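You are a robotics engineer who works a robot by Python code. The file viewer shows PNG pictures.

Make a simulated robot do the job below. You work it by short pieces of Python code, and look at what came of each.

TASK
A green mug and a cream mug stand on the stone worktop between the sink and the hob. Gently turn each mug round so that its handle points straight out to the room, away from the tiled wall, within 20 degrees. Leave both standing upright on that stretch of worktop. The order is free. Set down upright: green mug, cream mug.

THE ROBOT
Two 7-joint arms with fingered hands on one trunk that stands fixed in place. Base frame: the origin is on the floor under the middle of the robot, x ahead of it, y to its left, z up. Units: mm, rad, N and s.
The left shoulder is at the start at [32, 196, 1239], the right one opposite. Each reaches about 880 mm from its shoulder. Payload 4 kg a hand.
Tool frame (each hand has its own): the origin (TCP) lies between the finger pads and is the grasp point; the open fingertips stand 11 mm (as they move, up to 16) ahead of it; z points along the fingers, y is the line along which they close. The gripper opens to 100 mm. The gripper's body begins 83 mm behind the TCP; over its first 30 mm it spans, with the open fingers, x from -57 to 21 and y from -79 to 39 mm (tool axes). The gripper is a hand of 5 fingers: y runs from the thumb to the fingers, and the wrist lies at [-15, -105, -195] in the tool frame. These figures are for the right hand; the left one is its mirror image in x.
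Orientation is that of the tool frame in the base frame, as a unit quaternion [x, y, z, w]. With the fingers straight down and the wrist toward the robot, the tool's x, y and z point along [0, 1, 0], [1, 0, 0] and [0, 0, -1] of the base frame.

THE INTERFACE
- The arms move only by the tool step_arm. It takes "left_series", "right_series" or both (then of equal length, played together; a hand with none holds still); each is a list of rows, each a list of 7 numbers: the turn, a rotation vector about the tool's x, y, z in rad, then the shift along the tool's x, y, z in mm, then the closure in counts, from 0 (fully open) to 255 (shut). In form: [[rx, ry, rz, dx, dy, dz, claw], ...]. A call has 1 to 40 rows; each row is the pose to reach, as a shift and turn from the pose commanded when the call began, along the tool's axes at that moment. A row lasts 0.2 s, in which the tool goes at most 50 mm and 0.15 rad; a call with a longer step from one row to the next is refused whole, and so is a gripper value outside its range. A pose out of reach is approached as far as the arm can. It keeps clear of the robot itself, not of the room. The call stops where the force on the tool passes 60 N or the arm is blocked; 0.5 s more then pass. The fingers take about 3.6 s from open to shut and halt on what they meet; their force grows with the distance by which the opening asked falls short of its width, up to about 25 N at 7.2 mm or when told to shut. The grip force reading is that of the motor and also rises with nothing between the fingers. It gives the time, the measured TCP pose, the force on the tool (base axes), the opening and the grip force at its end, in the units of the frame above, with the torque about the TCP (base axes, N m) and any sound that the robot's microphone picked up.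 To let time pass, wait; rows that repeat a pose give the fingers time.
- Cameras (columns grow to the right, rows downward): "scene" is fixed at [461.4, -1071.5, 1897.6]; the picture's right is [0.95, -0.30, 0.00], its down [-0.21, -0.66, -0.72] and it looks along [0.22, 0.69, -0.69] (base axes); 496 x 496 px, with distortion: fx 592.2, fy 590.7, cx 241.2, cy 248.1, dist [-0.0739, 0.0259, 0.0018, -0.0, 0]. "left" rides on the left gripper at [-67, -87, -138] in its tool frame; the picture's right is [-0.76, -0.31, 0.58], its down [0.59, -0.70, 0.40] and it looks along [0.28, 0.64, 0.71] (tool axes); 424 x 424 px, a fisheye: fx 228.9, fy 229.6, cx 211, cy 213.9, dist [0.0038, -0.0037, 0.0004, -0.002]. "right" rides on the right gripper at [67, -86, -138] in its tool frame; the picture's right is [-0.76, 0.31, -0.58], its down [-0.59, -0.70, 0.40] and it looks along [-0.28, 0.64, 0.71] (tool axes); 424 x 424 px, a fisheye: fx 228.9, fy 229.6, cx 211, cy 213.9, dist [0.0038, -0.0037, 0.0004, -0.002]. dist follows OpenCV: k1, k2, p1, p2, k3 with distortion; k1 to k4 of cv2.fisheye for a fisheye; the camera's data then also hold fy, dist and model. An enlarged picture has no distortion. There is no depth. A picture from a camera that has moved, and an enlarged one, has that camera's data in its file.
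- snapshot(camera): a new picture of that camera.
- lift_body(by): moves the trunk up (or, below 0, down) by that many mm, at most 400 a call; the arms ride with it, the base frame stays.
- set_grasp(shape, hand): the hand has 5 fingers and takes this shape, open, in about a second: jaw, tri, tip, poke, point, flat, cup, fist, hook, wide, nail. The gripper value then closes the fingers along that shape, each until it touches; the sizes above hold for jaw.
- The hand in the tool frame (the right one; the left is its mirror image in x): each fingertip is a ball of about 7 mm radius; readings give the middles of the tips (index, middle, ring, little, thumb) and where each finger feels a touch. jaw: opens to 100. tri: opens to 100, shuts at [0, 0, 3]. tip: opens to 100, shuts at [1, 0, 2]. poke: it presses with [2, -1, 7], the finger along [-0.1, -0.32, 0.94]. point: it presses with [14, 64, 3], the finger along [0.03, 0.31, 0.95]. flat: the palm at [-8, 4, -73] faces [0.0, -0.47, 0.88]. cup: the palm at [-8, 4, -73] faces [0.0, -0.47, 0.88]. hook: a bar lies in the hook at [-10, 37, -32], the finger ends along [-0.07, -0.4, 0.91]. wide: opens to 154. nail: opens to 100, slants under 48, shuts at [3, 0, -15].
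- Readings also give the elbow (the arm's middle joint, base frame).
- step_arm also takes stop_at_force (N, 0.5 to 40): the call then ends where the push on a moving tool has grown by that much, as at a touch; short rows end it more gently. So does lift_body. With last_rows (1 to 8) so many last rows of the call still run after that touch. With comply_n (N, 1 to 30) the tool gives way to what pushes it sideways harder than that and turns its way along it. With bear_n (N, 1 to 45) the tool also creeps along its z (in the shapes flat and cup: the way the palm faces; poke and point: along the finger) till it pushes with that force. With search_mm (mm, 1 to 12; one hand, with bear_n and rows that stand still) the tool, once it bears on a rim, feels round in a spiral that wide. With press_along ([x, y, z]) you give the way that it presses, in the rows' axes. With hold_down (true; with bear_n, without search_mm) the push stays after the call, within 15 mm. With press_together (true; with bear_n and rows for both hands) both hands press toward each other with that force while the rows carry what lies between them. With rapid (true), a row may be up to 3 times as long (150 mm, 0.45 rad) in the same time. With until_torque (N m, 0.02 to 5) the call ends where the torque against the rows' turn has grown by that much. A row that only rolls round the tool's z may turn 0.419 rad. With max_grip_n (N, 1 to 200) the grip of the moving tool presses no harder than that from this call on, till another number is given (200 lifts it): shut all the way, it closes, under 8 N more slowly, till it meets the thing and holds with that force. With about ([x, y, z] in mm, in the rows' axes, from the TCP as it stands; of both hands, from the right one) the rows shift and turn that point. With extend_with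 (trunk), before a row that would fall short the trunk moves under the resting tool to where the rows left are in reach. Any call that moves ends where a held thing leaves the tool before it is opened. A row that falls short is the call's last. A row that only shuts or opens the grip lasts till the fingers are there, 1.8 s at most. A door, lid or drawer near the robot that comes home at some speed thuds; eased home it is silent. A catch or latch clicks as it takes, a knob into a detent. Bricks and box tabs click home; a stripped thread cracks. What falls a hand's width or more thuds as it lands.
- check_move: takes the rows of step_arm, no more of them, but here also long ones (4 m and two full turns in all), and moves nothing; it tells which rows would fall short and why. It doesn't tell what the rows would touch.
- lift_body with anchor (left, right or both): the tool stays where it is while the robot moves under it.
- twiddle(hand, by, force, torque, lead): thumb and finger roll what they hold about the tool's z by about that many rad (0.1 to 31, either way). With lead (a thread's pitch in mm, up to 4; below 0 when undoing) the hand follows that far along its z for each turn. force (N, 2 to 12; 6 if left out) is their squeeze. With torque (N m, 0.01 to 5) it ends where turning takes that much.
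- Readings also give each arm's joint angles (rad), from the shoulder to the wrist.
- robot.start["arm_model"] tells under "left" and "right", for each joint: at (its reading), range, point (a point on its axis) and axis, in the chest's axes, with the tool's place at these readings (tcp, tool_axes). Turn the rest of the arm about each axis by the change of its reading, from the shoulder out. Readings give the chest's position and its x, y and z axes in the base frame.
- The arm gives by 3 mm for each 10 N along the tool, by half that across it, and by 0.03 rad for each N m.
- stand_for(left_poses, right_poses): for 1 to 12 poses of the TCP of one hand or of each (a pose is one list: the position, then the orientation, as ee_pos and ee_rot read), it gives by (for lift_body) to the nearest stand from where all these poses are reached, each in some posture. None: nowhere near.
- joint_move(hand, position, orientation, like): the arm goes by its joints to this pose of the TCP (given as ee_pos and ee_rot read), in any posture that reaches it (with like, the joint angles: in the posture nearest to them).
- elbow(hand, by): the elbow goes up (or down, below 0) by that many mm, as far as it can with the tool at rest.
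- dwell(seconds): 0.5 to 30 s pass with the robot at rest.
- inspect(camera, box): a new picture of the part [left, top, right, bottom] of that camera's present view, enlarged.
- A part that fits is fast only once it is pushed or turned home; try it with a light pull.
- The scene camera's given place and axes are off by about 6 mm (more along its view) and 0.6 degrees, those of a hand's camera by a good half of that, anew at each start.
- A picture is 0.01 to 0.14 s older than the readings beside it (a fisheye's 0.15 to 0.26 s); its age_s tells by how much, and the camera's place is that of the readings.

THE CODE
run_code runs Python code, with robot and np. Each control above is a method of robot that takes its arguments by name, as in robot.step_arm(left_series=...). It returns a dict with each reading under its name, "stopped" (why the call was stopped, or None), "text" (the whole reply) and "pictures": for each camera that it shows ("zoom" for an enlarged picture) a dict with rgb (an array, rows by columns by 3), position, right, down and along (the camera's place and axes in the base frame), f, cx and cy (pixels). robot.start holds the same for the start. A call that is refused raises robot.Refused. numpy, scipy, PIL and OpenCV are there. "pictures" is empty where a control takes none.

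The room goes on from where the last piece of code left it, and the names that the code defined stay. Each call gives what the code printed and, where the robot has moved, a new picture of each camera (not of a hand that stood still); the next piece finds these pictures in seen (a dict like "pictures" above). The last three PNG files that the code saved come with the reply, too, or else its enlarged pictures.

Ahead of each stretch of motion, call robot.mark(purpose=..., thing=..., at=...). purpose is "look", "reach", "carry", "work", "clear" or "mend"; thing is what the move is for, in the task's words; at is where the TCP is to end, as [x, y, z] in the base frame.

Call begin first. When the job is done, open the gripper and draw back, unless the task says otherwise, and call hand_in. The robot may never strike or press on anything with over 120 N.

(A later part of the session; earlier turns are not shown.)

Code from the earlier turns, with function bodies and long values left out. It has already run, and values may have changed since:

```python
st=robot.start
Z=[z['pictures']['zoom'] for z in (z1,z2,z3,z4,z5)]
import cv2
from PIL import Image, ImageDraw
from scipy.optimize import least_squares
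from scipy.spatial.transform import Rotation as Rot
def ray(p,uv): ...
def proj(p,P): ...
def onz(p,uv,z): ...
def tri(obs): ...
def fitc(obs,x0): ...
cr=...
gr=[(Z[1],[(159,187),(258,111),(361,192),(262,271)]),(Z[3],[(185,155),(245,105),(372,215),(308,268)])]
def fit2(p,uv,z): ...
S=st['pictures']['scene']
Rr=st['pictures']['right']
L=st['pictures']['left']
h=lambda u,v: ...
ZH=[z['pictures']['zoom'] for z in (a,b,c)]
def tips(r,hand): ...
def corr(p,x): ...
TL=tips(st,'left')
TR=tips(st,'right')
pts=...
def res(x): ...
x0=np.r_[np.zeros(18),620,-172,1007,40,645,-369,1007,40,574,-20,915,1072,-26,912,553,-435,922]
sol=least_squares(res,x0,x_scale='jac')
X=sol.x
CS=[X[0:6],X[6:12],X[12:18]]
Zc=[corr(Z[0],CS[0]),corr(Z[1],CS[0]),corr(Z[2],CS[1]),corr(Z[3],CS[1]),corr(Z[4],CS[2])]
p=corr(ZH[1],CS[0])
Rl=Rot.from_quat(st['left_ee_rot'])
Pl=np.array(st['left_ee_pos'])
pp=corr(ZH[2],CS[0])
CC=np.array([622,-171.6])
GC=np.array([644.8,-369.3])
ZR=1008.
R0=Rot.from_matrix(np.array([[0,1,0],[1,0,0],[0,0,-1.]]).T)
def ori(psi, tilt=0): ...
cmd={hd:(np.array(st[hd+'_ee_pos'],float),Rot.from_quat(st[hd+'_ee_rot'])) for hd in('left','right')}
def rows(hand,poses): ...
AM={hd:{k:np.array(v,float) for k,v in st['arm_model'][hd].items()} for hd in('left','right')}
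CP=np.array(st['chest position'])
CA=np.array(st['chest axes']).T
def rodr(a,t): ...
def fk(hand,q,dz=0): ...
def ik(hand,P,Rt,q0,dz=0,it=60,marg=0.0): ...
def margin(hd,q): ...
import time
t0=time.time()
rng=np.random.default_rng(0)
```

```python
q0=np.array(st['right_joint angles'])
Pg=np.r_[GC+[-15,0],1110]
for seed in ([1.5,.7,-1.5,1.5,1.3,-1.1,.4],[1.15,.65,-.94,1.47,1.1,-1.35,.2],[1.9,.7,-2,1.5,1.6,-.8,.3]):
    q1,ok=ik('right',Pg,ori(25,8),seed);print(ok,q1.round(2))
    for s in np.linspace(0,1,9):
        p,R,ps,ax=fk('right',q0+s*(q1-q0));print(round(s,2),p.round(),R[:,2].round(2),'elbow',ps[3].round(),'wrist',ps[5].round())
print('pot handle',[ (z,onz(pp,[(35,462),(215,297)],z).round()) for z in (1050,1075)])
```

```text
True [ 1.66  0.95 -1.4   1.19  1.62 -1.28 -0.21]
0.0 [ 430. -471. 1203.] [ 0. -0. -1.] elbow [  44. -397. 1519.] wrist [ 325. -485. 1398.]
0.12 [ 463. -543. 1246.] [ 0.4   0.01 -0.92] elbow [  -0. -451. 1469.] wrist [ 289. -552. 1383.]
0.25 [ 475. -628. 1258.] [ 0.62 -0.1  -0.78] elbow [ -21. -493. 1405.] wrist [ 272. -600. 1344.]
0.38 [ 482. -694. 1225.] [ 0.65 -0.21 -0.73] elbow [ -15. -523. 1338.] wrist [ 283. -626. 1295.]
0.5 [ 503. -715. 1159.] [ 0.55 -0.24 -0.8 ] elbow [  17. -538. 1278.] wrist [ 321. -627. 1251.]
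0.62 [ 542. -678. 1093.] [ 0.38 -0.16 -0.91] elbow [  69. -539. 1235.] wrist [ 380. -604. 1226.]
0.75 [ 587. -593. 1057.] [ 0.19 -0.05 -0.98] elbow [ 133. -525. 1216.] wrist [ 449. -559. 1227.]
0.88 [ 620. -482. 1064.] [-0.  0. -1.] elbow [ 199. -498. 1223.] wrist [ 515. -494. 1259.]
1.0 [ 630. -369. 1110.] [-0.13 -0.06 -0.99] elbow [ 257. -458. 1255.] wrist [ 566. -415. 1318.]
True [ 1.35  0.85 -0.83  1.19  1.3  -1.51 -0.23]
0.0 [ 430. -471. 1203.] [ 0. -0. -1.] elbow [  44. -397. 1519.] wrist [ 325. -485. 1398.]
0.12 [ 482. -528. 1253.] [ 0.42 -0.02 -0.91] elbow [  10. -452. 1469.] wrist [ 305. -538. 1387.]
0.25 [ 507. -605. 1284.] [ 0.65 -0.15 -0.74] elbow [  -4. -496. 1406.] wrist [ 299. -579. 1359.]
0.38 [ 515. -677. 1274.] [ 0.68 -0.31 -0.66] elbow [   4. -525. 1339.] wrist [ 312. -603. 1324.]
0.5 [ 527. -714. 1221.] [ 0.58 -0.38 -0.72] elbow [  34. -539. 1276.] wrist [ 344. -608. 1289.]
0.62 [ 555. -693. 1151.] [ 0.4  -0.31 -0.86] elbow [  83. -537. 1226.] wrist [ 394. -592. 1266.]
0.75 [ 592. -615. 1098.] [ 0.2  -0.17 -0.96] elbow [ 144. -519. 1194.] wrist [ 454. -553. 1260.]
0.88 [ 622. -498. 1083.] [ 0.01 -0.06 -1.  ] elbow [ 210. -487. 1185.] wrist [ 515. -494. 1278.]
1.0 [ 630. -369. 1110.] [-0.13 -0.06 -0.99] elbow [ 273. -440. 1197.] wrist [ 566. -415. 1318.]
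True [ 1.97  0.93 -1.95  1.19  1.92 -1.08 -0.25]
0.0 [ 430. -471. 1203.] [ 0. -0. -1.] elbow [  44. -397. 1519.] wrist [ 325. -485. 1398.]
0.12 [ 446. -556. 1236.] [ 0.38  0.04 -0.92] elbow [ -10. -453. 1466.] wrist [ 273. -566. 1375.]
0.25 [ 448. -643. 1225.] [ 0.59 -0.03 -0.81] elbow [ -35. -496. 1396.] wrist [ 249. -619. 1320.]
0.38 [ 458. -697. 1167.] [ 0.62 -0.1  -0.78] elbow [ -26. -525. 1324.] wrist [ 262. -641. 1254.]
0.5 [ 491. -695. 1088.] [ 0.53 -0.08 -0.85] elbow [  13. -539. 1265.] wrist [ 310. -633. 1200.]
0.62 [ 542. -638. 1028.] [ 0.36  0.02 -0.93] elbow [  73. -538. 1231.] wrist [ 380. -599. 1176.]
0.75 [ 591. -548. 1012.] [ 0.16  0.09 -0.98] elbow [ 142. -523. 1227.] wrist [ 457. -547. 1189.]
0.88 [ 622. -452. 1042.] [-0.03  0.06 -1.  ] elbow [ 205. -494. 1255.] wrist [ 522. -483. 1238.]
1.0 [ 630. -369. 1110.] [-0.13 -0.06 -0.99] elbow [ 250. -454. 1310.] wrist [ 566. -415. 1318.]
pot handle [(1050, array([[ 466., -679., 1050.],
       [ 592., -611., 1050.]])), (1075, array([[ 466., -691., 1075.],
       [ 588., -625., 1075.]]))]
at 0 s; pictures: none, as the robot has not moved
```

```python
HP=np.array([[0,0,0],[6,56,7],[-11,57,11],[-28,58,7],[-50,54,-14],[0,-58,10],[67,-86,-138],[-58,20,-80],[24,30,-80]])
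def segd(P,a,b):
    t=np.clip((P-a)@(b-a)/((b-a)@(b-a)),0,1);return np.linalg.norm(P-a-t[...,None]*(b-a),axis=-1)
def potd(P):
    r=np.maximum(np.linalg.norm(P[:,:2]-[675,-560],axis=1)-90,0);z=np.maximum(P[:,2]-1075,0)
    return min(np.hypot(r,z).min(),(np.linalg.norm(P-[675,-560,1095],axis=1)-22).min(),(segd(P,np.array([466,-690,1075.]),np.array([592,-611,1050.]))-15).min())
out=[]
for P in ([540,-340,1200],[580,-355,1180],[610,-360,1160],[540,-340,1160],[500,-340,1200]):
  for ps in (0,25):
    for tl in (8,-10):
      for seed in ([.7,.2,-.2,1.5,.5,-1.7,.5],[1.15,.65,-.94,1.47,1.1,-1.35,.2],[1.5,.7,-1.5,1.5,1.3,-1.1,.4],[2.1,.9,-2.2,1.5,1.6,-.8,.3]):
        q1,ok=ik('right',np.array(P,float),ori(ps,tl),seed,marg=.15)
        if not ok: continue
        F=[fk('right',q0+s*(q1-q0)) for s in np.linspace(0,1,25)];T=np.array([f[0] for f in F])
        out.append((round(segd(T,T[0],T[-1]).max()),round(np.linalg.norm(np.diff(T,axis=0),axis=1).sum()),round(T[:,2].min()),round(min(potd(f[0]+HP@f[1].T) for f in F)),P,ps,tl,q1.round(2).tolist()))
for o in sorted(out)[:45]: print(o)
```

```text
(120, 480, 1121, 52, [540, -340, 1160], 0, -10, [2.47, 1.27, -2.29, 1.98, 1.27, -0.95, 0.81])
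(121, 420, 1153, 91, [540, -340, 1160], 0, -10, [1.69, 1.33, -1.38, 1.98, 1.18, -1.17, 0.72])
(122, 405, 1193, 134, [500, -340, 1200], 0, -10, [1.78, 1.39, -1.32, 2.07, 1.27, -1.28, 0.71])
(124, 479, 1160, 94, [500, -340, 1200], 0, -10, [2.61, 1.35, -2.25, 2.07, 1.34, -1.11, 0.76])
(126, 501, 1145, 75, [540, -340, 1200], 0, -10, [2.54, 1.24, -2.26, 1.94, 1.37, -1.01, 0.75])
(130, 384, 1160, 108, [540, -340, 1160], 0, -10, [1.11, 1.22, -0.67, 1.98, 1.09, -1.36, 0.62])
(131, 366, 1200, 152, [500, -340, 1200], 0, -10, [1.16, 1.29, -0.61, 2.07, 1.19, -1.45, 0.65])
(136, 445, 1185, 115, [540, -340, 1200], 0, -10, [1.77, 1.3, -1.34, 1.94, 1.25, -1.25, 0.68])
(142, 465, 1184, 124, [500, -340, 1200], 25, -10, [1.71, 1.42, -1.27, 1.91, 1.66, -1.12, 0.09])
(143, 416, 1197, 144, [500, -340, 1200], 25, -10, [1.09, 1.33, -0.55, 1.91, 1.55, -1.28, 0.09])
(143, 484, 1146, 82, [540, -340, 1160], 25, -10, [1.63, 1.35, -1.32, 1.82, 1.61, -1.01, 0.05])
(143, 525, 1117, 46, [580, -355, 1180], 0, -10, [2.43, 1.17, -2.26, 1.8, 1.38, -0.9, 0.69])
(146, 442, 1157, 100, [540, -340, 1160], 25, -10, [1.06, 1.24, -0.61, 1.82, 1.47, -1.21, 0.04])
(148, 413, 1198, 134, [540, -340, 1200], 0, -10, [1.22, 1.18, -0.66, 1.94, 1.13, -1.46, 0.59])
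(148, 541, 1113, 48, [540, -340, 1160], 25, -10, [2.34, 1.32, -2.15, 1.82, 1.75, -0.84, 0.02])
(151, 540, 1150, 88, [500, -340, 1200], 25, -10, [2.48, 1.41, -2.13, 1.91, 1.75, -0.99, 0.07])
(154, 481, 1162, 79, [580, -355, 1180], 0, -10, [1.72, 1.24, -1.37, 1.8, 1.23, -1.17, 0.61])
(155, 392, 1200, 159, [500, -340, 1200], 0, -10, [0.88, 0.98, -0.12, 2.07, 1.0, -1.76, 0.49])
(157, 564, 1136, 70, [540, -340, 1200], 25, -10, [2.4, 1.29, -2.12, 1.78, 1.8, -0.92, 0.01])
(157, 592, 1120, 40, [500, -340, 1200], 0, 8, [2.55, 1.15, -2.24, 1.82, 1.67, -1.27, 0.6])
(158, 510, 1176, 103, [540, -340, 1200], 25, -10, [1.71, 1.32, -1.29, 1.78, 1.64, -1.11, 0.05])
(158, 547, 1094, 22, [610, -360, 1160], 0, -10, [2.33, 1.11, -2.24, 1.69, 1.39, -0.82, 0.67])
(162, 426, 1160, 117, [540, -340, 1160], 0, -10, [0.8, 0.76, -0.04, 1.98, 0.78, -1.78, 0.32])
(164, 453, 1177, 97, [580, -355, 1180], 0, -10, [1.21, 1.12, -0.7, 1.8, 1.08, -1.39, 0.51])
(164, 474, 1192, 120, [540, -340, 1200], 25, -10, [1.17, 1.2, -0.6, 1.78, 1.48, -1.33, 0.04])
(167, 432, 1200, 141, [540, -340, 1200], 0, -10, [0.96, 0.9, -0.2, 1.94, 0.92, -1.74, 0.42])
(168, 512, 1141, 49, [610, -360, 1160], 0, -10, [1.68, 1.18, -1.39, 1.69, 1.21, -1.1, 0.57])
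(168, 597, 1084, 2, [540, -340, 1160], 0, 8, [2.4, 1.08, -2.24, 1.73, 1.64, -1.14, 0.58])
(171, 552, 1164, 87, [500, -340, 1200], 0, 8, [1.85, 1.22, -1.36, 1.82, 1.47, -1.55, 0.6])
(172, 627, 1103, 23, [540, -340, 1200], 0, 8, [2.45, 1.06, -2.2, 1.67, 1.71, -1.22, 0.54])
(175, 488, 1156, 69, [610, -360, 1160], 0, -10, [1.21, 1.06, -0.73, 1.69, 1.04, -1.33, 0.46])
(176, 570, 1127, 48, [540, -340, 1160], 0, 8, [1.77, 1.16, -1.4, 1.73, 1.41, -1.45, 0.57])
(176, 599, 1108, 42, [580, -355, 1180], 25, -10, [2.27, 1.21, -2.09, 1.62, 1.87, -0.85, -0.1])
(177, 632, 1111, 36, [500, -340, 1200], 25, 8, [2.45, 1.18, -2.14, 1.72, 1.87, -1.24, 0.05])
(178, 531, 1183, 107, [500, -340, 1200], 0, 8, [1.36, 1.1, -0.71, 1.82, 1.29, -1.8, 0.55])
(180, 471, 1200, 152, [500, -340, 1200], 25, -10, [0.85, 0.84, 0.08, 1.91, 1.21, -1.8, -0.01])
(180, 531, 1185, 110, [500, -340, 1200], 0, 8, [1.28, 1.05, -0.59, 1.82, 1.24, -1.86, 0.53])
(180, 558, 1151, 65, [580, -355, 1180], 25, -10, [1.66, 1.24, -1.3, 1.62, 1.65, -1.07, -0.06])
(182, 553, 1145, 67, [540, -340, 1160], 0, 8, [1.3, 1.04, -0.76, 1.73, 1.21, -1.69, 0.5])
(184, 592, 1156, 79, [500, -340, 1200], 25, 8, [1.81, 1.22, -1.32, 1.72, 1.66, -1.48, 0.1])
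(186, 530, 1170, 82, [580, -355, 1180], 25, -10, [1.19, 1.11, -0.64, 1.62, 1.44, -1.3, -0.06])
(186, 642, 1074, 0, [540, -340, 1160], 25, 8, [2.32, 1.11, -2.14, 1.62, 1.87, -1.12, -0.0])
(188, 568, 1176, 99, [500, -340, 1200], 25, 8, [1.34, 1.1, -0.69, 1.72, 1.48, -1.72, 0.1])
(189, 520, 1160, 109, [540, -340, 1160], 25, -10, [0.82, 0.67, 0.12, 1.82, 1.01, -1.82, -0.16])
(189, 600, 1153, 68, [540, -340, 1200], 0, 8, [1.84, 1.12, -1.37, 1.67, 1.44, -1.53, 0.54])
at 0 s; pictures: none, as the robot has not moved
```

```python
for ps in (15,25,35,45,58):
    P=[([*GC,1070],ori(ps,8),0),([*GC,990],ori(ps,8),0)]+[([*GC,1000],ori(a,8),0) for a in np.linspace(ps,ps+32,3)]
    r=robot.check_move(right_series=rows('right',P));print(ps,r['text'].split('\n')[0])
print(r.keys())
```

```text
15 every row is in reach
25 right hand would fall short: row 5 (row 5: joint 1, 2 at its end (1 is at the shoulder); short by 1.0 mm and 0.07 rad; another posture of the arm reaches the last pose; with extend_with the robot looks for a place from which the rows are in reach)
35 right hand would fall short: row 5 (row 5: joint 1, 2 at its end (1 is at the shoulder); short by 1.0 mm and 0.262 rad; another posture of the arm reaches the last pose; with extend_with the robot looks for a place from which the rows are in reach)
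45 right hand would fall short: row 4, 5 (row 4: joint 1, 2 at its end (1 is at the shoulder); short by 2.0 mm and 0.14 rad; another posture of the arm reaches the last pose; with extend_with the robot looks for a place from which the rows are in reach)
58 right hand would fall short: row 2, 3, 4, 5 (row 2: joint 1, 2 at its end (1 is at the shoulder); short by 31.0 mm and 0.0 rad; the last pose is in reach with the trunk moved by -100.0 mm; with extend_with the robot looks for a place from which the rows are in reach)
dict_keys(['stopped', 'text', 'right hand would fall short', 'right fingertips at the last pose, as now bent (base frame)', 'pictures'])
at 0 s; pictures: scene
```

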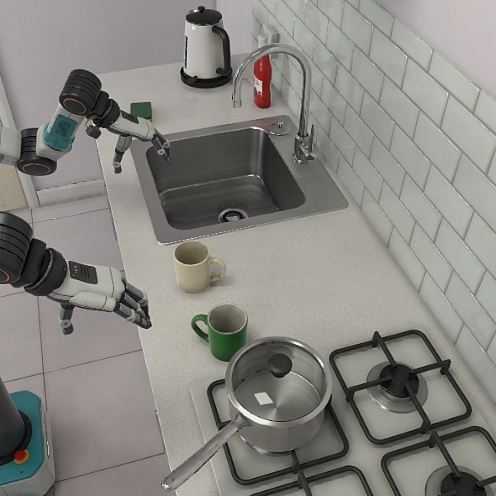

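```python
P1=np.array([530,-345,1185.]);R1=ori(8,-8)
q1,ok=ik('right',P1,R1,[1.2,1.22,-.7,1.97,1.15,-1.38,.5]);print(ok,q1)
F=[fk('right',q0+s*(q1-q0)) for s in np.linspace(0,1,25)];print('pot clearance',min(potd(f[0]+HP@f[1].T) for f in F))
robot.mark(purpose='reach',thing='green mug',at=[645,-361,988])
r=robot.joint_move(hand='right',position=P1.tolist(),orientation=R1.as_quat().tolist(),like=q1.tolist())
print(r['text'])
cmd['right']=(P1,R1)
```

```text
True [ 1.193  1.244 -0.679  1.918  1.268 -1.365  0.43 ]
pot clearance 123.67612958182984
t: 4.1
left_ee_pos: [566.8, 44.4, 1103.0]
left_ee_rot: [0.706, 0.708, 0.0, 0.001]
left_wrist_force: [-0.1, 0.1, 0.5]
left_ft_torque: [0.02, -0.04, 0.02]
left_gripper_width: 99.8
left_gripper_force: 0.1
left_shape: jaw
left_fingertips: [[-6.1, 54.6, 0.1], [11.4, 56.0, 3.8], [28.2, 58.5, 0.0], [43.1, 54.5, -20.9], [0.2, -58.6, 2.7]]
left_joint angles: [1.011, 0.145, -0.552, 1.817, 0.316, -2.005, 0.637]
left_elbow: [326.3, 230.0, 1063.8]
right_ee_pos: [530.5, -345.4, 1185.5]
right_ee_rot: [0.654, 0.754, 0.055, 0.045]
right_wrist_force: [-0.3, -0.2, -0.1]
right_ft_torque: [-0.03, -0.02, -0.04]
right_gripper_width: 100.0
right_gripper_force: 0.2
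right_shape: jaw
right_fingertips: [[6.2, 55.3, 0.7], [-10.5, 56.9, 4.5], [-27.8, 56.6, 0.1], [-43.0, 54.1, -21.2], [-0.6, -58.5, 2.8]]
right_joint angles: [1.253, 1.258, -0.749, 1.911, 1.286, -1.344, 0.435]
right_elbow: [157.4, -512.2, 1217.1]
trunk travel left (down, up): [-437.0, 310.0]
chest position: [12.3, -0.7, 1236.8]
chest axes: [[0.9991, 0.0, -0.0422], [0.0, 1.0, 0.0002], [0.0422, -0.0002, 0.9991]]
at 4 s; pictures: scene, right
```

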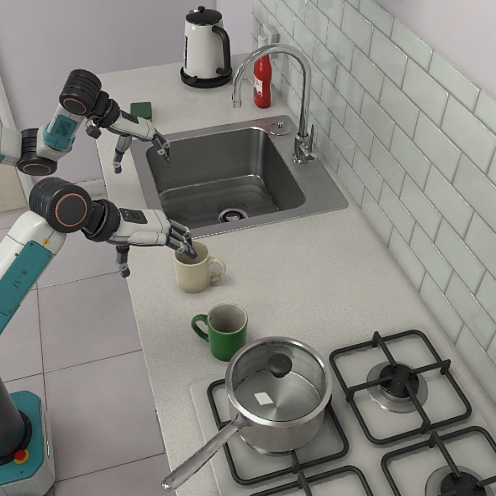

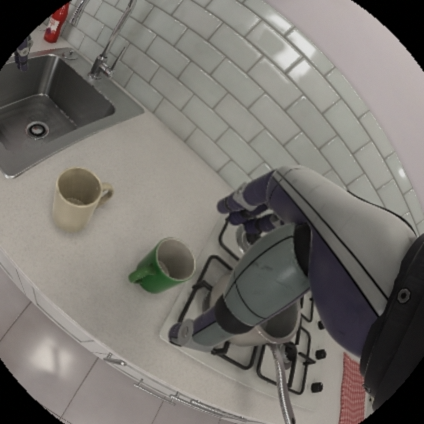

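```python
def gp(C,psi,z,ox=7,ou=0):
    a=np.radians(psi);return np.r_[C+ox*np.array([-np.sin(a),np.cos(a)])+ou*np.array([np.cos(a),np.sin(a)]),z]
for ps in (70,80,90):
    P=[(gp(GC,30,1050),ori(30,8),0),(gp(GC,30,988),ori(30,8),0),(gp(GC,62,1000),ori(62,8),0),(gp(GC,62,1050),ori(62,8),0)]
    P+=[(gp(CC,ps,1050),ori(ps,8),0),(gp(CC,ps,988),ori(ps,8),0)]+[(gp(CC,a,1000),ori(a,8),0) for a in np.linspace(ps,ps-152,9)]+[(gp(CC,ps-152,988),ori(ps-152,8),0),(gp(CC,ps-152,1080),ori(ps-152,8),0)]
    print(ps,robot.check_move(right_series=rows('right',P))['text'].split('\n')[0])
def circ(C,r,z): t=np.linspace(0,2*np.pi,60);return np.c_[C[0]+r*np.cos(t),C[1]+r*np.sin(t),np.full(60,z)]
def look(cam,C,ang,name,half=45,dz=0,c=None):
    v=robot.snapshot(camera=cam)['pictures'][cam];u=proj(v,[*C,965+dz])[0];n=v['rgb'].shape[0]
    u=np.clip(u,half,n-half)
    p=robot.inspect(camera=cam,box=[int(u[0]-half),int(u[1]-half),int(u[0]+half),int(u[1]+half)])['pictures']['zoom']
    if cam=='scene':p=corr(p,CS[0])
    if cam=='left':p=corr(p,CS[2])
    im=Image.fromarray(p['rgb']).resize((2*n,2*n),Image.BICUBIC);d=ImageDraw.Draw(im)
    e=np.array([np.cos(np.radians(ang)),np.sin(np.radians(ang))])
    Hh=np.array([[*(C+e*r_),z_+dz] for r_,z_ in((40,997),(55,999),(68,992),(75,975),(71,958),(58,940),(40,930))])
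    for Q in (circ(C,39.7,ZR+dz),circ(C,36,912+dz),Hh):
        for x,y in proj(p,Q)*2+.5: d.ellipse([x-1.5,y-1.5,x+1.5,y+1.5],fill='red')
    im.save(name);return p
pa=look('right',GC,148,'a.png');pb=look('right',CC,-28,'b.png')
```

```text
70 every row is in reach
80 every row is in reach
90 every row is in reach
at 4 s; pictures: scene, a.png, b.png
```

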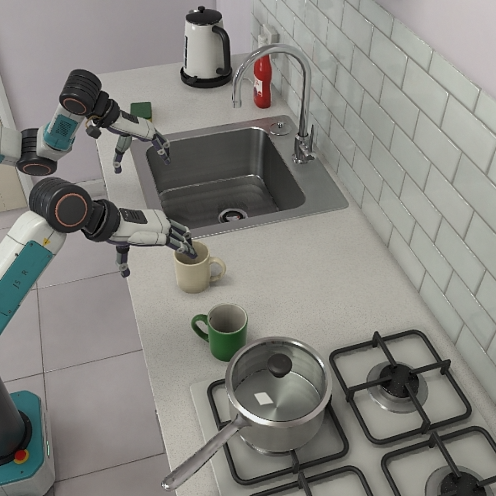

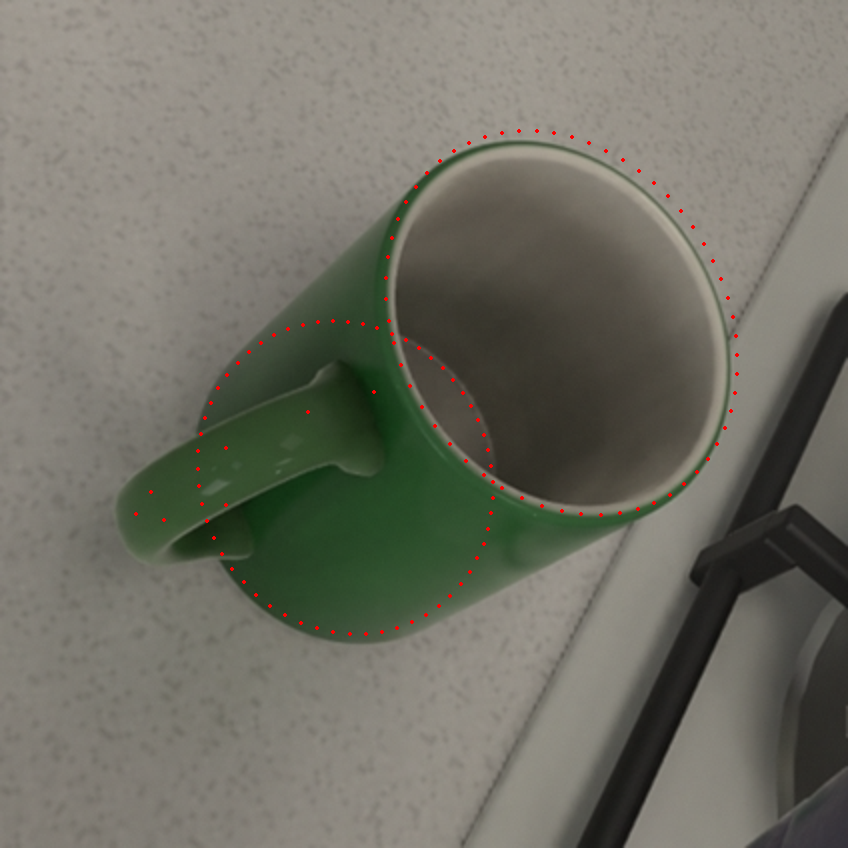

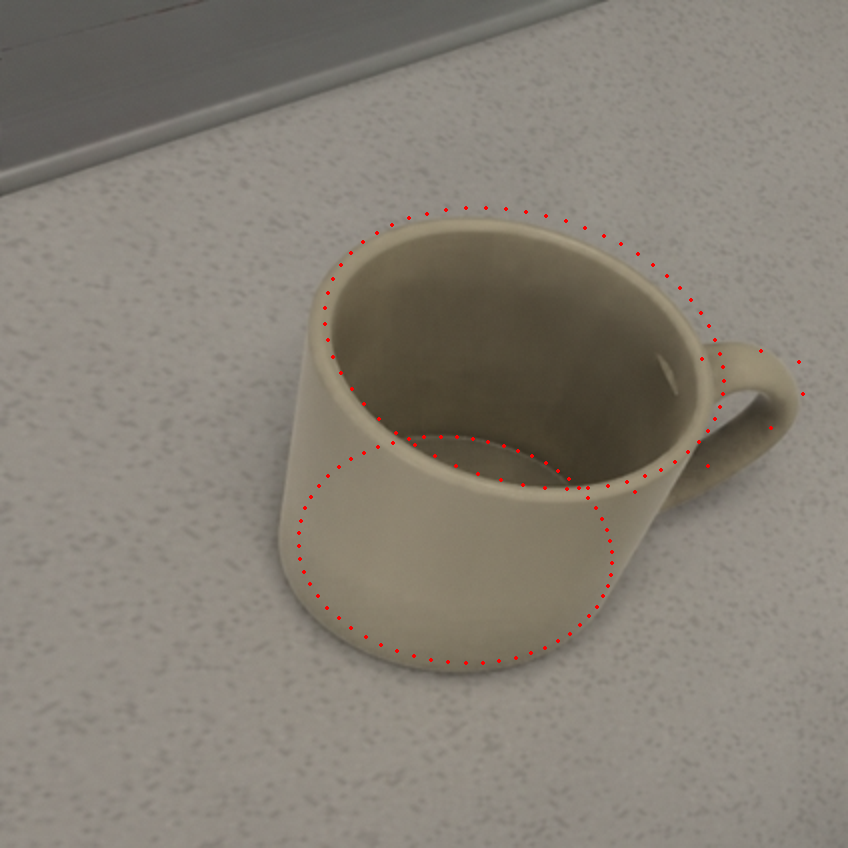

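```python
from scipy.spatial.transform import Slerp
GC=np.array([644.,-369.5]);CC=np.array([621.,-172.])
def ss(t): return t*t*(3-2*t)
def show(r,hand='right'):
    print('t',r['t'],'stopped',r['stopped'])
    for l in r['text'].split('\n'):
        if not l.startswith(('left_','chest axes','trunk','t:')): print(l)
def go(poses,hand='right',**kw):
    r=robot.step_arm(**{hand+'_series':rows(hand,poses)},**kw)
    if r['stopped']: cmd[hand]=(np.array(r[hand+'_ee_pos'],float),Rot.from_quat(r[hand+'_ee_rot']))
    else: cmd[hand]=(np.array(poses[-1][0],float),poses[-1][1])
    show(r);return r
def bez(pts,t):
    pts=[np.array(p,float) for p in pts]
    while len(pts)>1: pts=[a+(b-a)*t for a,b in zip(pts,pts[1:])]
    return pts[0]
r=robot.set_grasp(shape='wide',hand='right');print(r['right_gripper_width'],r['right_fingertips'])
p0,r0=cmd['right'];pe=gp(GC,30,1035);sl=Slerp([0,1],Rot.concatenate([r0,ori(30,8)]))
n=10
r=go([(bez([p0,pe+[0,0,90],pe],ss(t)),sl(ss(t)),40*ss(t)) for t in np.arange(1,n+1)/n])
print(pe)
pa=look('right',GC,148,'a.png',half=80);pb=look('scene',GC,148,'b.png',half=70)
```

```text
152.5 [[5.4, 81.6, -18.8], [-10.8, 82.7, -15.9], [-28.7, 81.9, -16.4], [-46.1, 74.7, -40.8], [-1.1, -85.0, -14.0]]
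t 7.5 stopped None
right_ee_pos: [638.9, -364.0, 1033.7]
right_ee_rot: [0.499, 0.864, -0.06, -0.036]
right_wrist_force: [1.3, 0.4, 0.7]
right_ft_torque: [0.01, -0.03, 0.01]
right_gripper_width: 129.7
right_gripper_force: 0.2
right_shape: wide
right_fingertips: [[5.6, 67.2, -8.5], [-10.9, 70.6, -5.8], [-27.7, 72.4, -9.7], [-44.1, 66.4, -31.1], [-0.1, -65.7, -0.5]]
right_joint angles: [1.258, 0.838, -0.876, 1.129, 1.347, -1.363, -0.367]
right_elbow: [273.8, -437.0, 1174.0]
right joints allow a turn about the tool's z of: [2.443, -0.698]
chest position: [12.7, -0.7, 1236.8]
[ 640.5   -363.438 1035.   ]
at 8 s; pictures: scene, right, a.png, b.png
```

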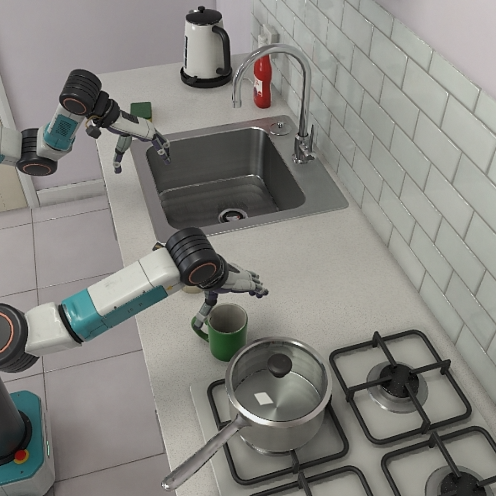

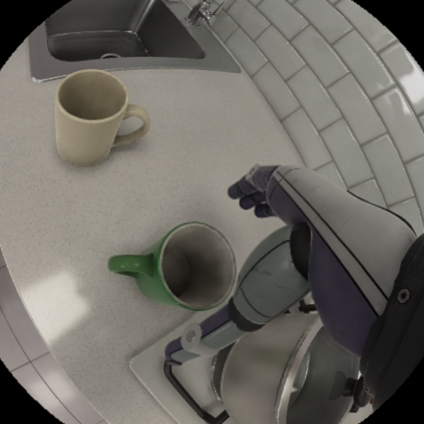

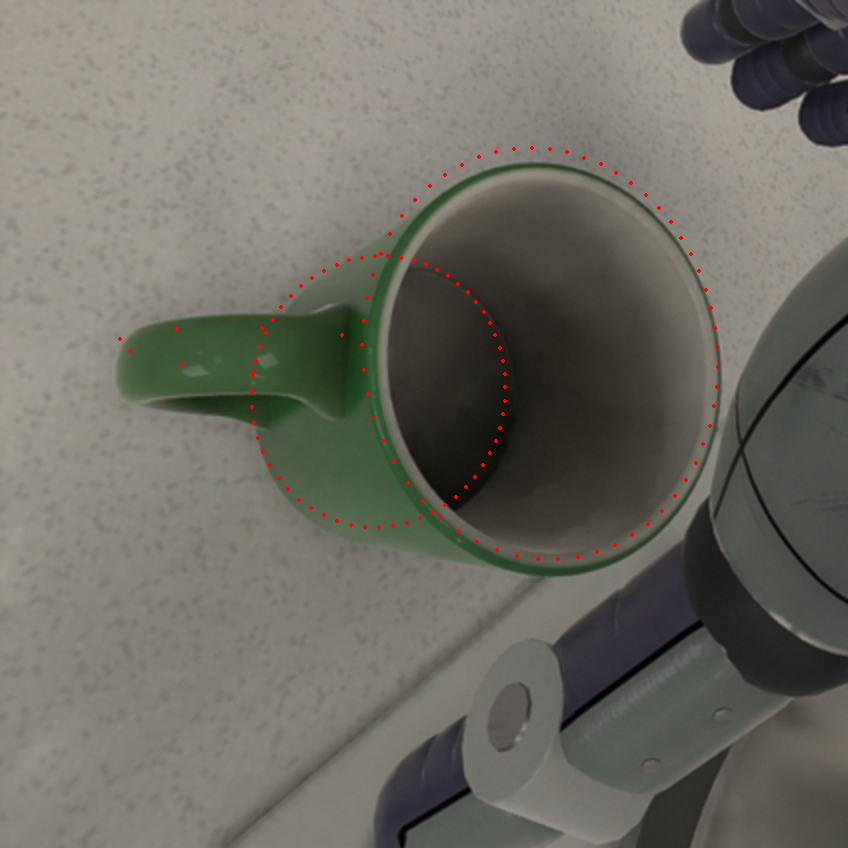

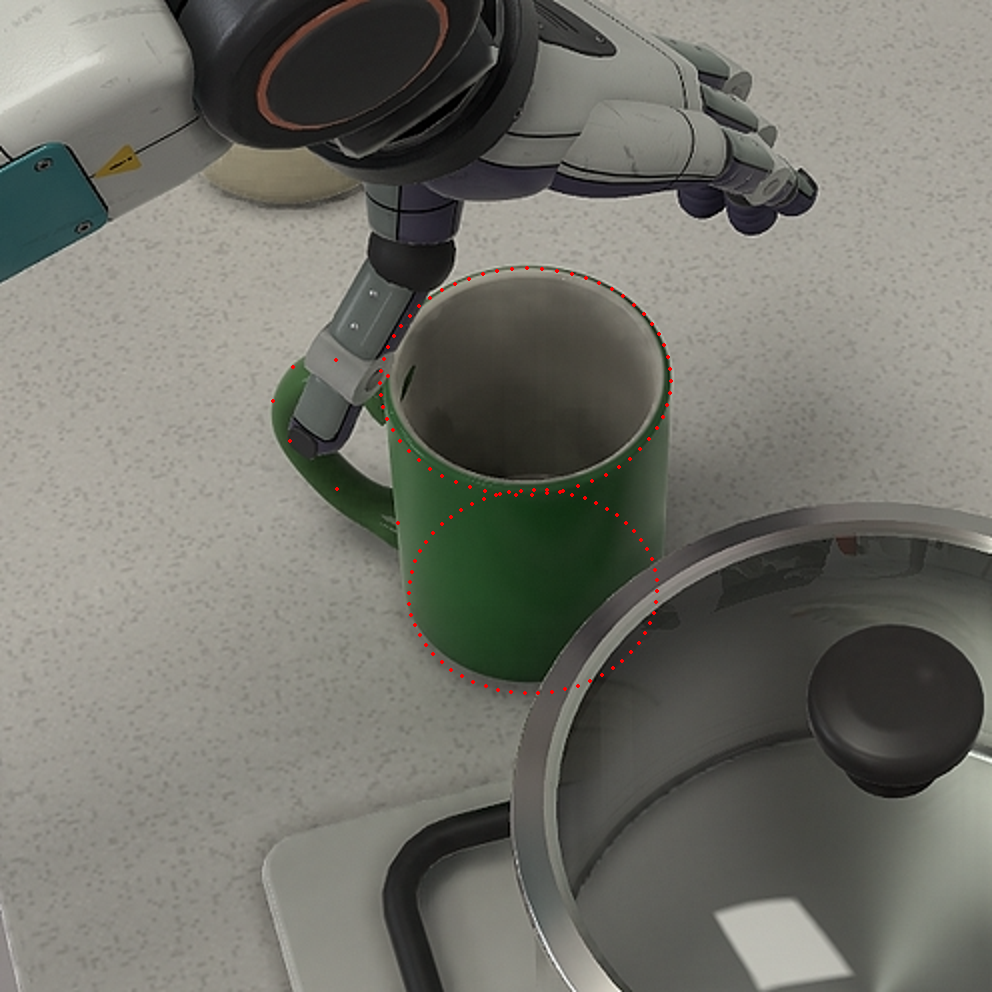

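```python
GC=np.array([644.5,-371.])
p0,r0=cmd['right'];pe=gp(GC,30,987,ou=3)
n=6
r=go([(p0+(pe-p0)*ss(t),r0,40+25*t) for t in np.arange(1,n+1)/n])
if not r['stopped'] and np.linalg.norm(r['right_wrist_force'])<4:
    r=go([(pe,r0,255)]*2,max_grip_n=12)
pa=look('right',GC,149,'a.png',half=95);pb=look('scene',GC,149,'b.png',half=60)
```

```text
t 9.8 stopped None
right_ee_pos: [643.0, -363.5, 987.5]
right_ee_rot: [0.498, 0.864, -0.059, -0.034]
right_wrist_force: [1.0, -0.4, 0.2]
right_ft_torque: [-0.02, 0.02, 0.01]
right_gripper_width: 114.7
right_gripper_force: 0.1
right_shape: wide
right_fingertips: [[6.2, 63.5, -3.3], [-11.0, 63.4, -0.2], [-27.2, 64.2, -3.4], [-43.7, 60.5, -27.2], [-0.1, -64.2, -0.6]]
right_joint angles: [1.187, 0.829, -0.897, 1.105, 1.349, -1.269, -0.396]
right_elbow: [270.4, -432.6, 1155.3]
right joints allow a turn about the tool's z of: [2.443, -0.524]
chest position: [13.0, -0.1, 1241.3]
t 12.9 stopped None
right_ee_pos: [643.1, -363.4, 987.5]
right_ee_rot: [0.498, 0.865, -0.059, -0.036]
right_wrist_force: [-0.1, 0.2, 0.5]
right_mean force: [0.27, 0.08, 0.08]
right_ft_torque: [-0.03, 0.06, -0.03]
right_gripper_width: 78.6
right_gripper_force: 12.2
right_shape: wide
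right_fingertips: [[7.3, 52.1, 1.6], [-11.7, 46.9, 4.7], [-28.1, 43.5, 0.7], [-42.9, 45.5, -15.8], [0.4, -41.0, 2.3]]
right_touch: [[4.8, 39.5, -23.5], [-11.5, 42.5, 4.5], -, -, [1.1, -36.6, 2.0]]
right_joint angles: [1.187, 0.827, -0.897, 1.103, 1.349, -1.271, -0.396]
right_elbow: [269.7, -433.5, 1154.1]
right joints allow a turn about the tool's z of: [2.443, -0.524]
chest position: [13.1, -0.0, 1241.3]
at 13 s; pictures: scene, right, a.png, b.png
```

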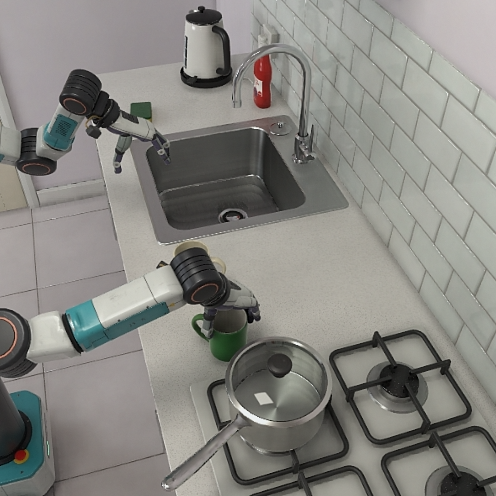

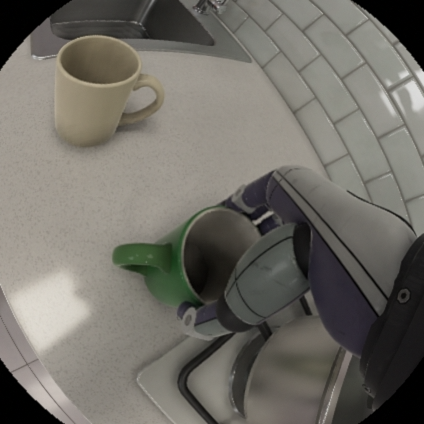

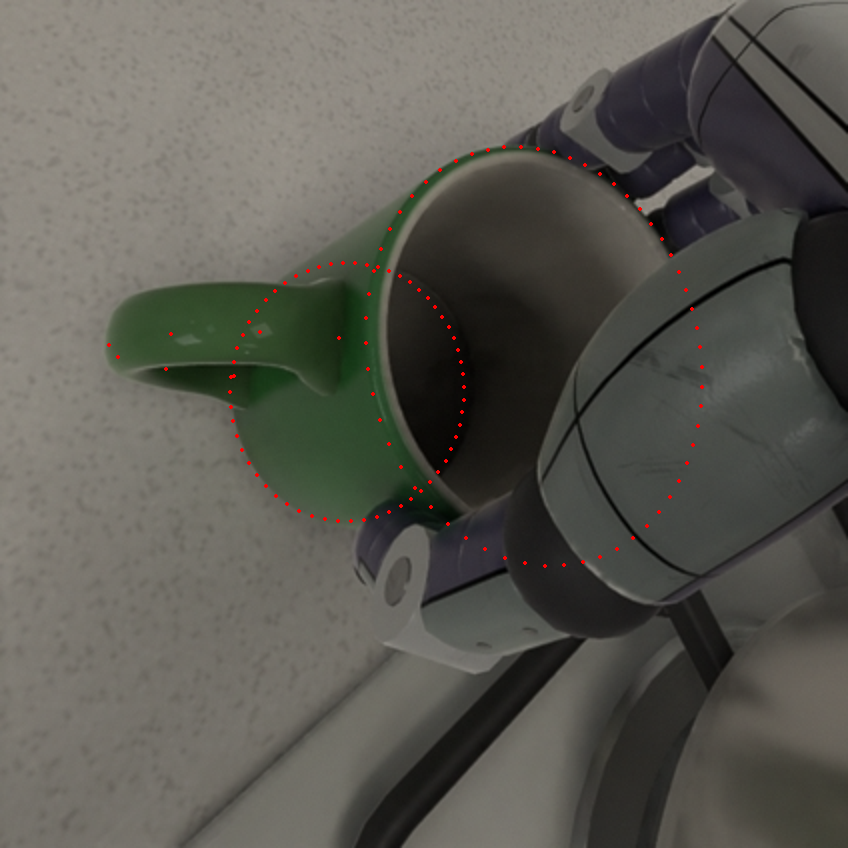

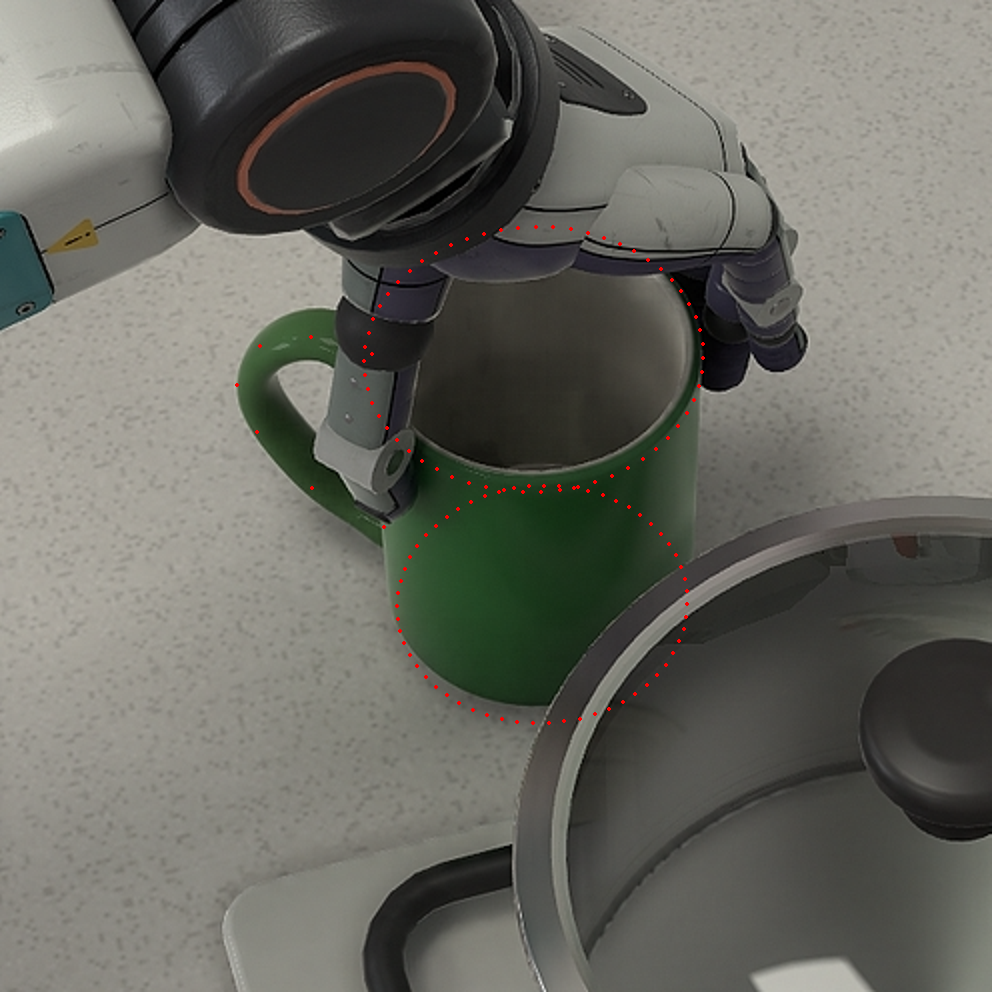

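```python
GC=np.array([645.,-369.7])
def turned(p0,r0,C,deg,dz):
    Rz=Rot.from_euler('z',deg,degrees=True);c=np.r_[C,0]
    return c+Rz.apply(p0-c)+[0,0,dz],Rz*r0,255
pg,rg=cmd['right']
robot.mark(purpose='work',thing='green mug',at=turned(pg,rg,GC,32,0)[0].round().tolist())
dzs=[3,7,10,11,11,11,11,10,8,6];angs=[0,0]+[32*ss(t) for t in np.arange(1,9)/8]
r=go([turned(pg,rg,GC,a,z) for a,z in zip(angs,dzs)])
pa=look('right',GC,180,'a.png',half=95,dz=6);pb=look('scene',GC,180,'b.png',half=60,dz=6)
```

```text
t 15.4 stopped None
right_ee_pos: [641.0, -365.0, 992.7]
right_ee_rot: [0.241, 0.968, -0.068, -0.019]
right_wrist_force: [0.7, 0.5, -2.6]
right_ft_torque: [-0.03, 0.02, 0.01]
right_gripper_width: 78.5
right_gripper_force: 11.8
right_shape: wide
right_fingertips: [[7.3, 52.1, 1.6], [-11.0, 48.2, 4.1], [-28.1, 43.5, 0.7], [-42.9, 45.5, -15.8], [0.1, -40.7, 3.4]]
right_touch: [[4.2, 39.4, -23.0], [-11.0, 41.8, 4.0], -, -, [-0.4, -36.5, 2.5]]
right_joint angles: [1.295, 0.689, -0.871, 0.761, 1.501, -1.497, -1.122]
right_elbow: [304.5, -398.8, 1172.1]
right joints allow a turn about the tool's z of: [3.142, -0.175]
chest position: [13.4, -0.2, 1241.3]
at 15 s; pictures: scene, right, a.png, b.png
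```

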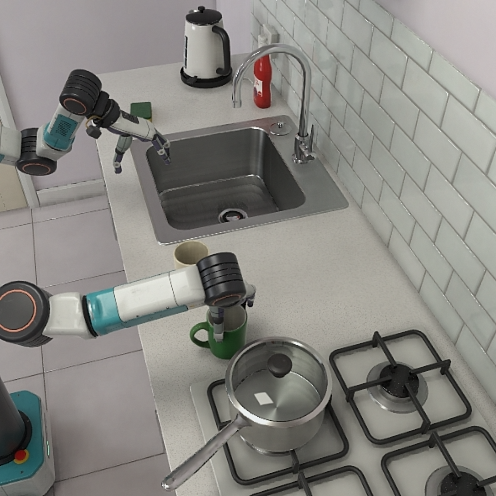

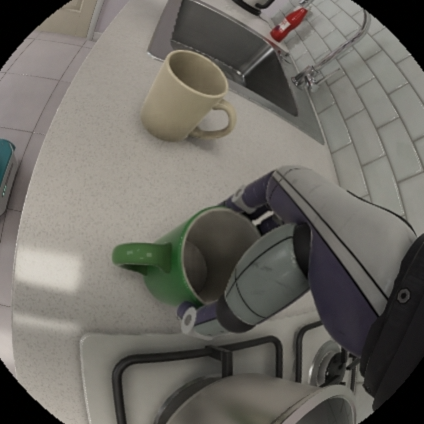

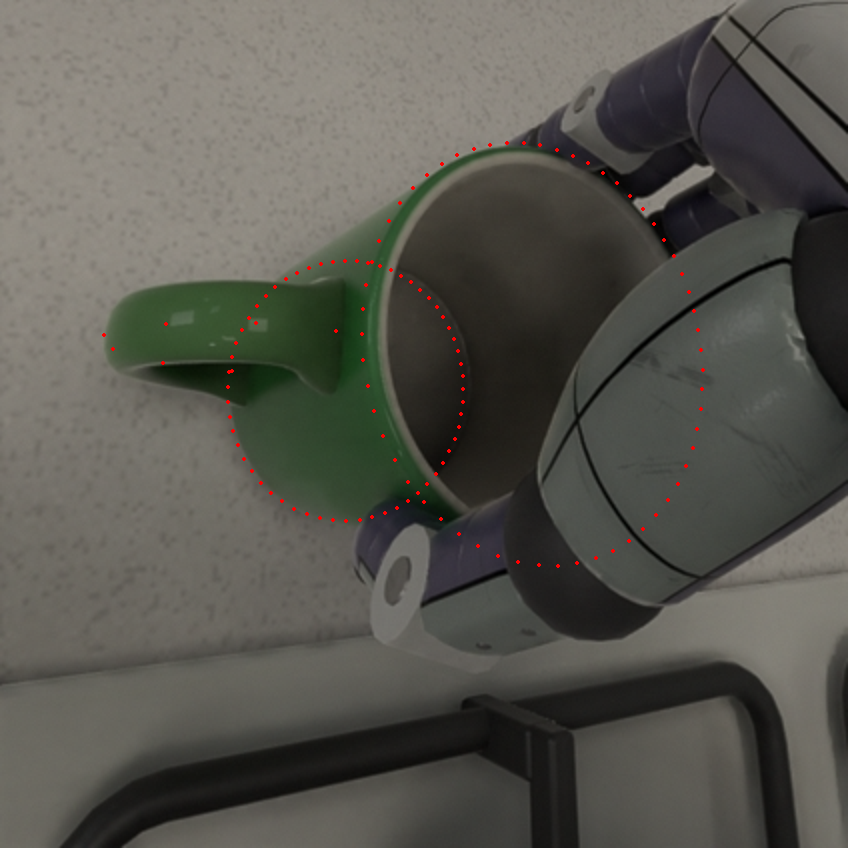

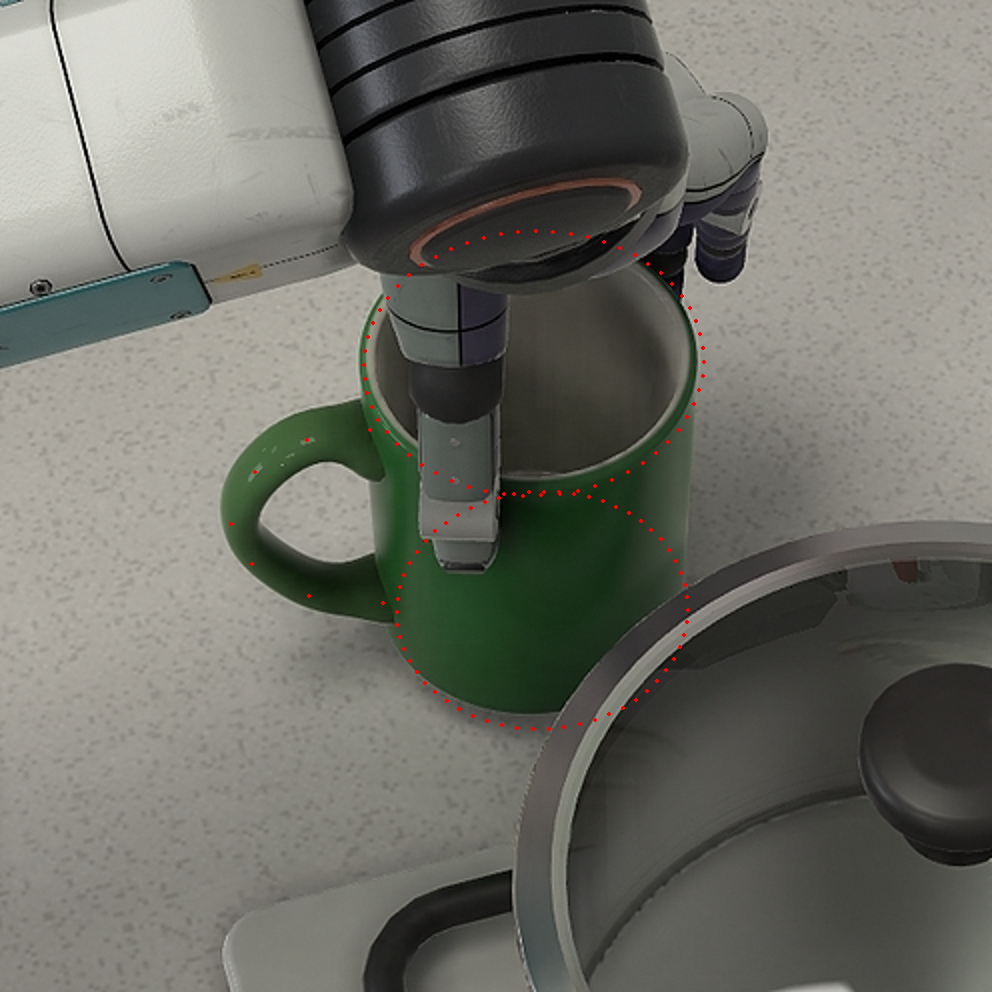

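```python
robot.mark(purpose='carry',thing='green mug',at=turned(pg,rg,GC,32,0)[0].round().tolist())
r=go([turned(pg,rg,GC,32,z) for z in (4,2.5,1.2,0.2,-0.6,-1.0)],stop_at_force=4)
```

```text
t 16.8 stopped None
right_ee_pos: [639.8, -365.1, 988.3]
right_ee_rot: [0.242, 0.968, -0.067, -0.018]
right_wrist_force: [0.6, -0.1, -0.2]
right_ft_torque: [-0.02, -0.02, -0.01]
right_gripper_width: 78.7
right_gripper_force: 11.9
right_shape: wide
right_fingertips: [[7.3, 52.1, 1.6], [-11.0, 48.2, 4.1], [-28.1, 43.5, 0.7], [-42.9, 45.5, -15.8], [0.1, -40.7, 3.4]]
right_touch: [[5.4, 38.5, -22.4], [-11.2, 43.4, 4.2], -, -, [-0.3, -35.5, 2.3]]
right_joint angles: [1.285, 0.689, -0.869, 0.763, 1.499, -1.489, -1.122]
right_elbow: [304.8, -394.0, 1168.5]
right joints allow a turn about the tool's z of: [3.142, -0.175]
chest position: [13.1, -0.1, 1241.4]
at 17 s; pictures: scene, right
```

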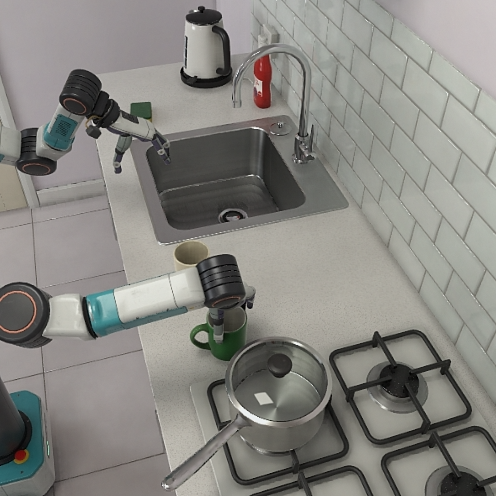

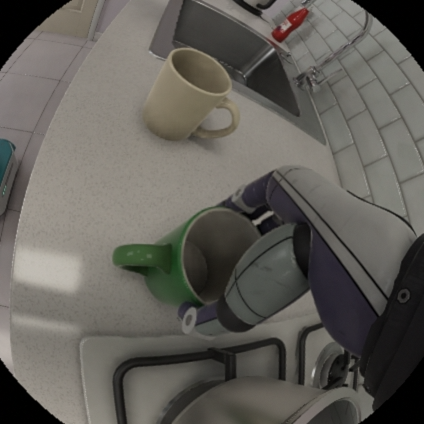

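```python
p0,r0=cmd['right'];PS=74
pe=gp(CC,PS,1036,ou=2);sl=Slerp([0,1],Rot.concatenate([r0,ori(PS,8)]))
up=[(p0+[0,0,z],r0,65) for z in (6,20,40)]
p1=up[-1][0];n=9
arc=[(bez([p1,p1+[0,0,50],pe+[0,0,40],pe],t),sl(ss(t)),65-10*t) for t in np.arange(1,n+1)/n]
rest=[(gp(CC,PS,987),ori(PS,8),65)]+[(gp(CC,a,998),ori(a,8),65) for a in np.linspace(PS,PS-152,9)]+[(gp(CC,PS-152,986),ori(PS-152,8),65),(gp(CC,PS-152,1080),ori(PS-152,8),65)]
t=robot.check_move(right_series=rows('right',up+arc+rest))['text'].split('\n')[0];print(t)
if 'every row' in t:
    robot.mark(purpose='clear',thing='green mug',at=p0.round().tolist())
    r=go([(p0,r0,65)])
    if r['right_gripper_width']>105:
        robot.mark(purpose='reach',thing='cream mug',at=gp(CC,PS,987,ou=2).round().tolist())
        r=go(up+arc)
        pa=look('right',CC,-28,'a.png',half=80);pb=look('left',CC,-28,'b.png',half=60);pc=look('scene',GC,180,'c.png',half=50)
```

```text
every row is in reach
t 18.6 stopped None
right_ee_pos: [640.7, -364.4, 985.6]
right_ee_rot: [0.24, 0.968, -0.067, -0.019]
right_wrist_force: [0.1, 0.1, -0.4]
right_mean force: [0.26, 0.04, 0.33]
right_ft_torque: [-0.01, 0.01, -0.05]
right_gripper_width: 115.0
right_gripper_force: 0.1
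right_shape: wide
right_fingertips: [[7.3, 64.4, -5.1], [-10.7, 65.5, -0.2], [-28.4, 64.6, -4.2], [-42.6, 59.8, -24.2], [0.0, -64.9, -1.3]]
right_joint angles: [1.281, 0.689, -0.869, 0.764, 1.499, -1.487, -1.122]
right_elbow: [302.5, -396.7, 1165.3]
right joints allow a turn about the tool's z of: [3.142, -0.175]
chest position: [13.0, -0.0, 1241.3]
t 21.4 stopped None
right_ee_pos: [616.2, -166.9, 1037.3]
right_ee_rot: [0.138, 0.988, -0.07, -0.01]
right_wrist_force: [-0.4, 1.2, -0.1]
right_ft_torque: [-0.02, -0.01, 0.01]
right_gripper_width: 119.3
right_gripper_force: 0.1
right_shape: wide
right_fingertips: [[6.8, 64.9, -5.9], [-11.4, 68.3, -1.9], [-27.6, 67.0, -6.7], [-43.7, 63.0, -27.7], [0.5, -67.6, -2.1]]
right_joint angles: [1.285, 0.567, -0.918, 1.208, 1.485, -1.529, -0.764]
right_elbow: [325.8, -361.0, 1156.5]
right joints allow a turn about the tool's z of: [3.491, -0.873]
chest position: [12.6, 0.9, 1241.0]
at 21 s; pictures: scene, right, a.png, b.png, c.png
```

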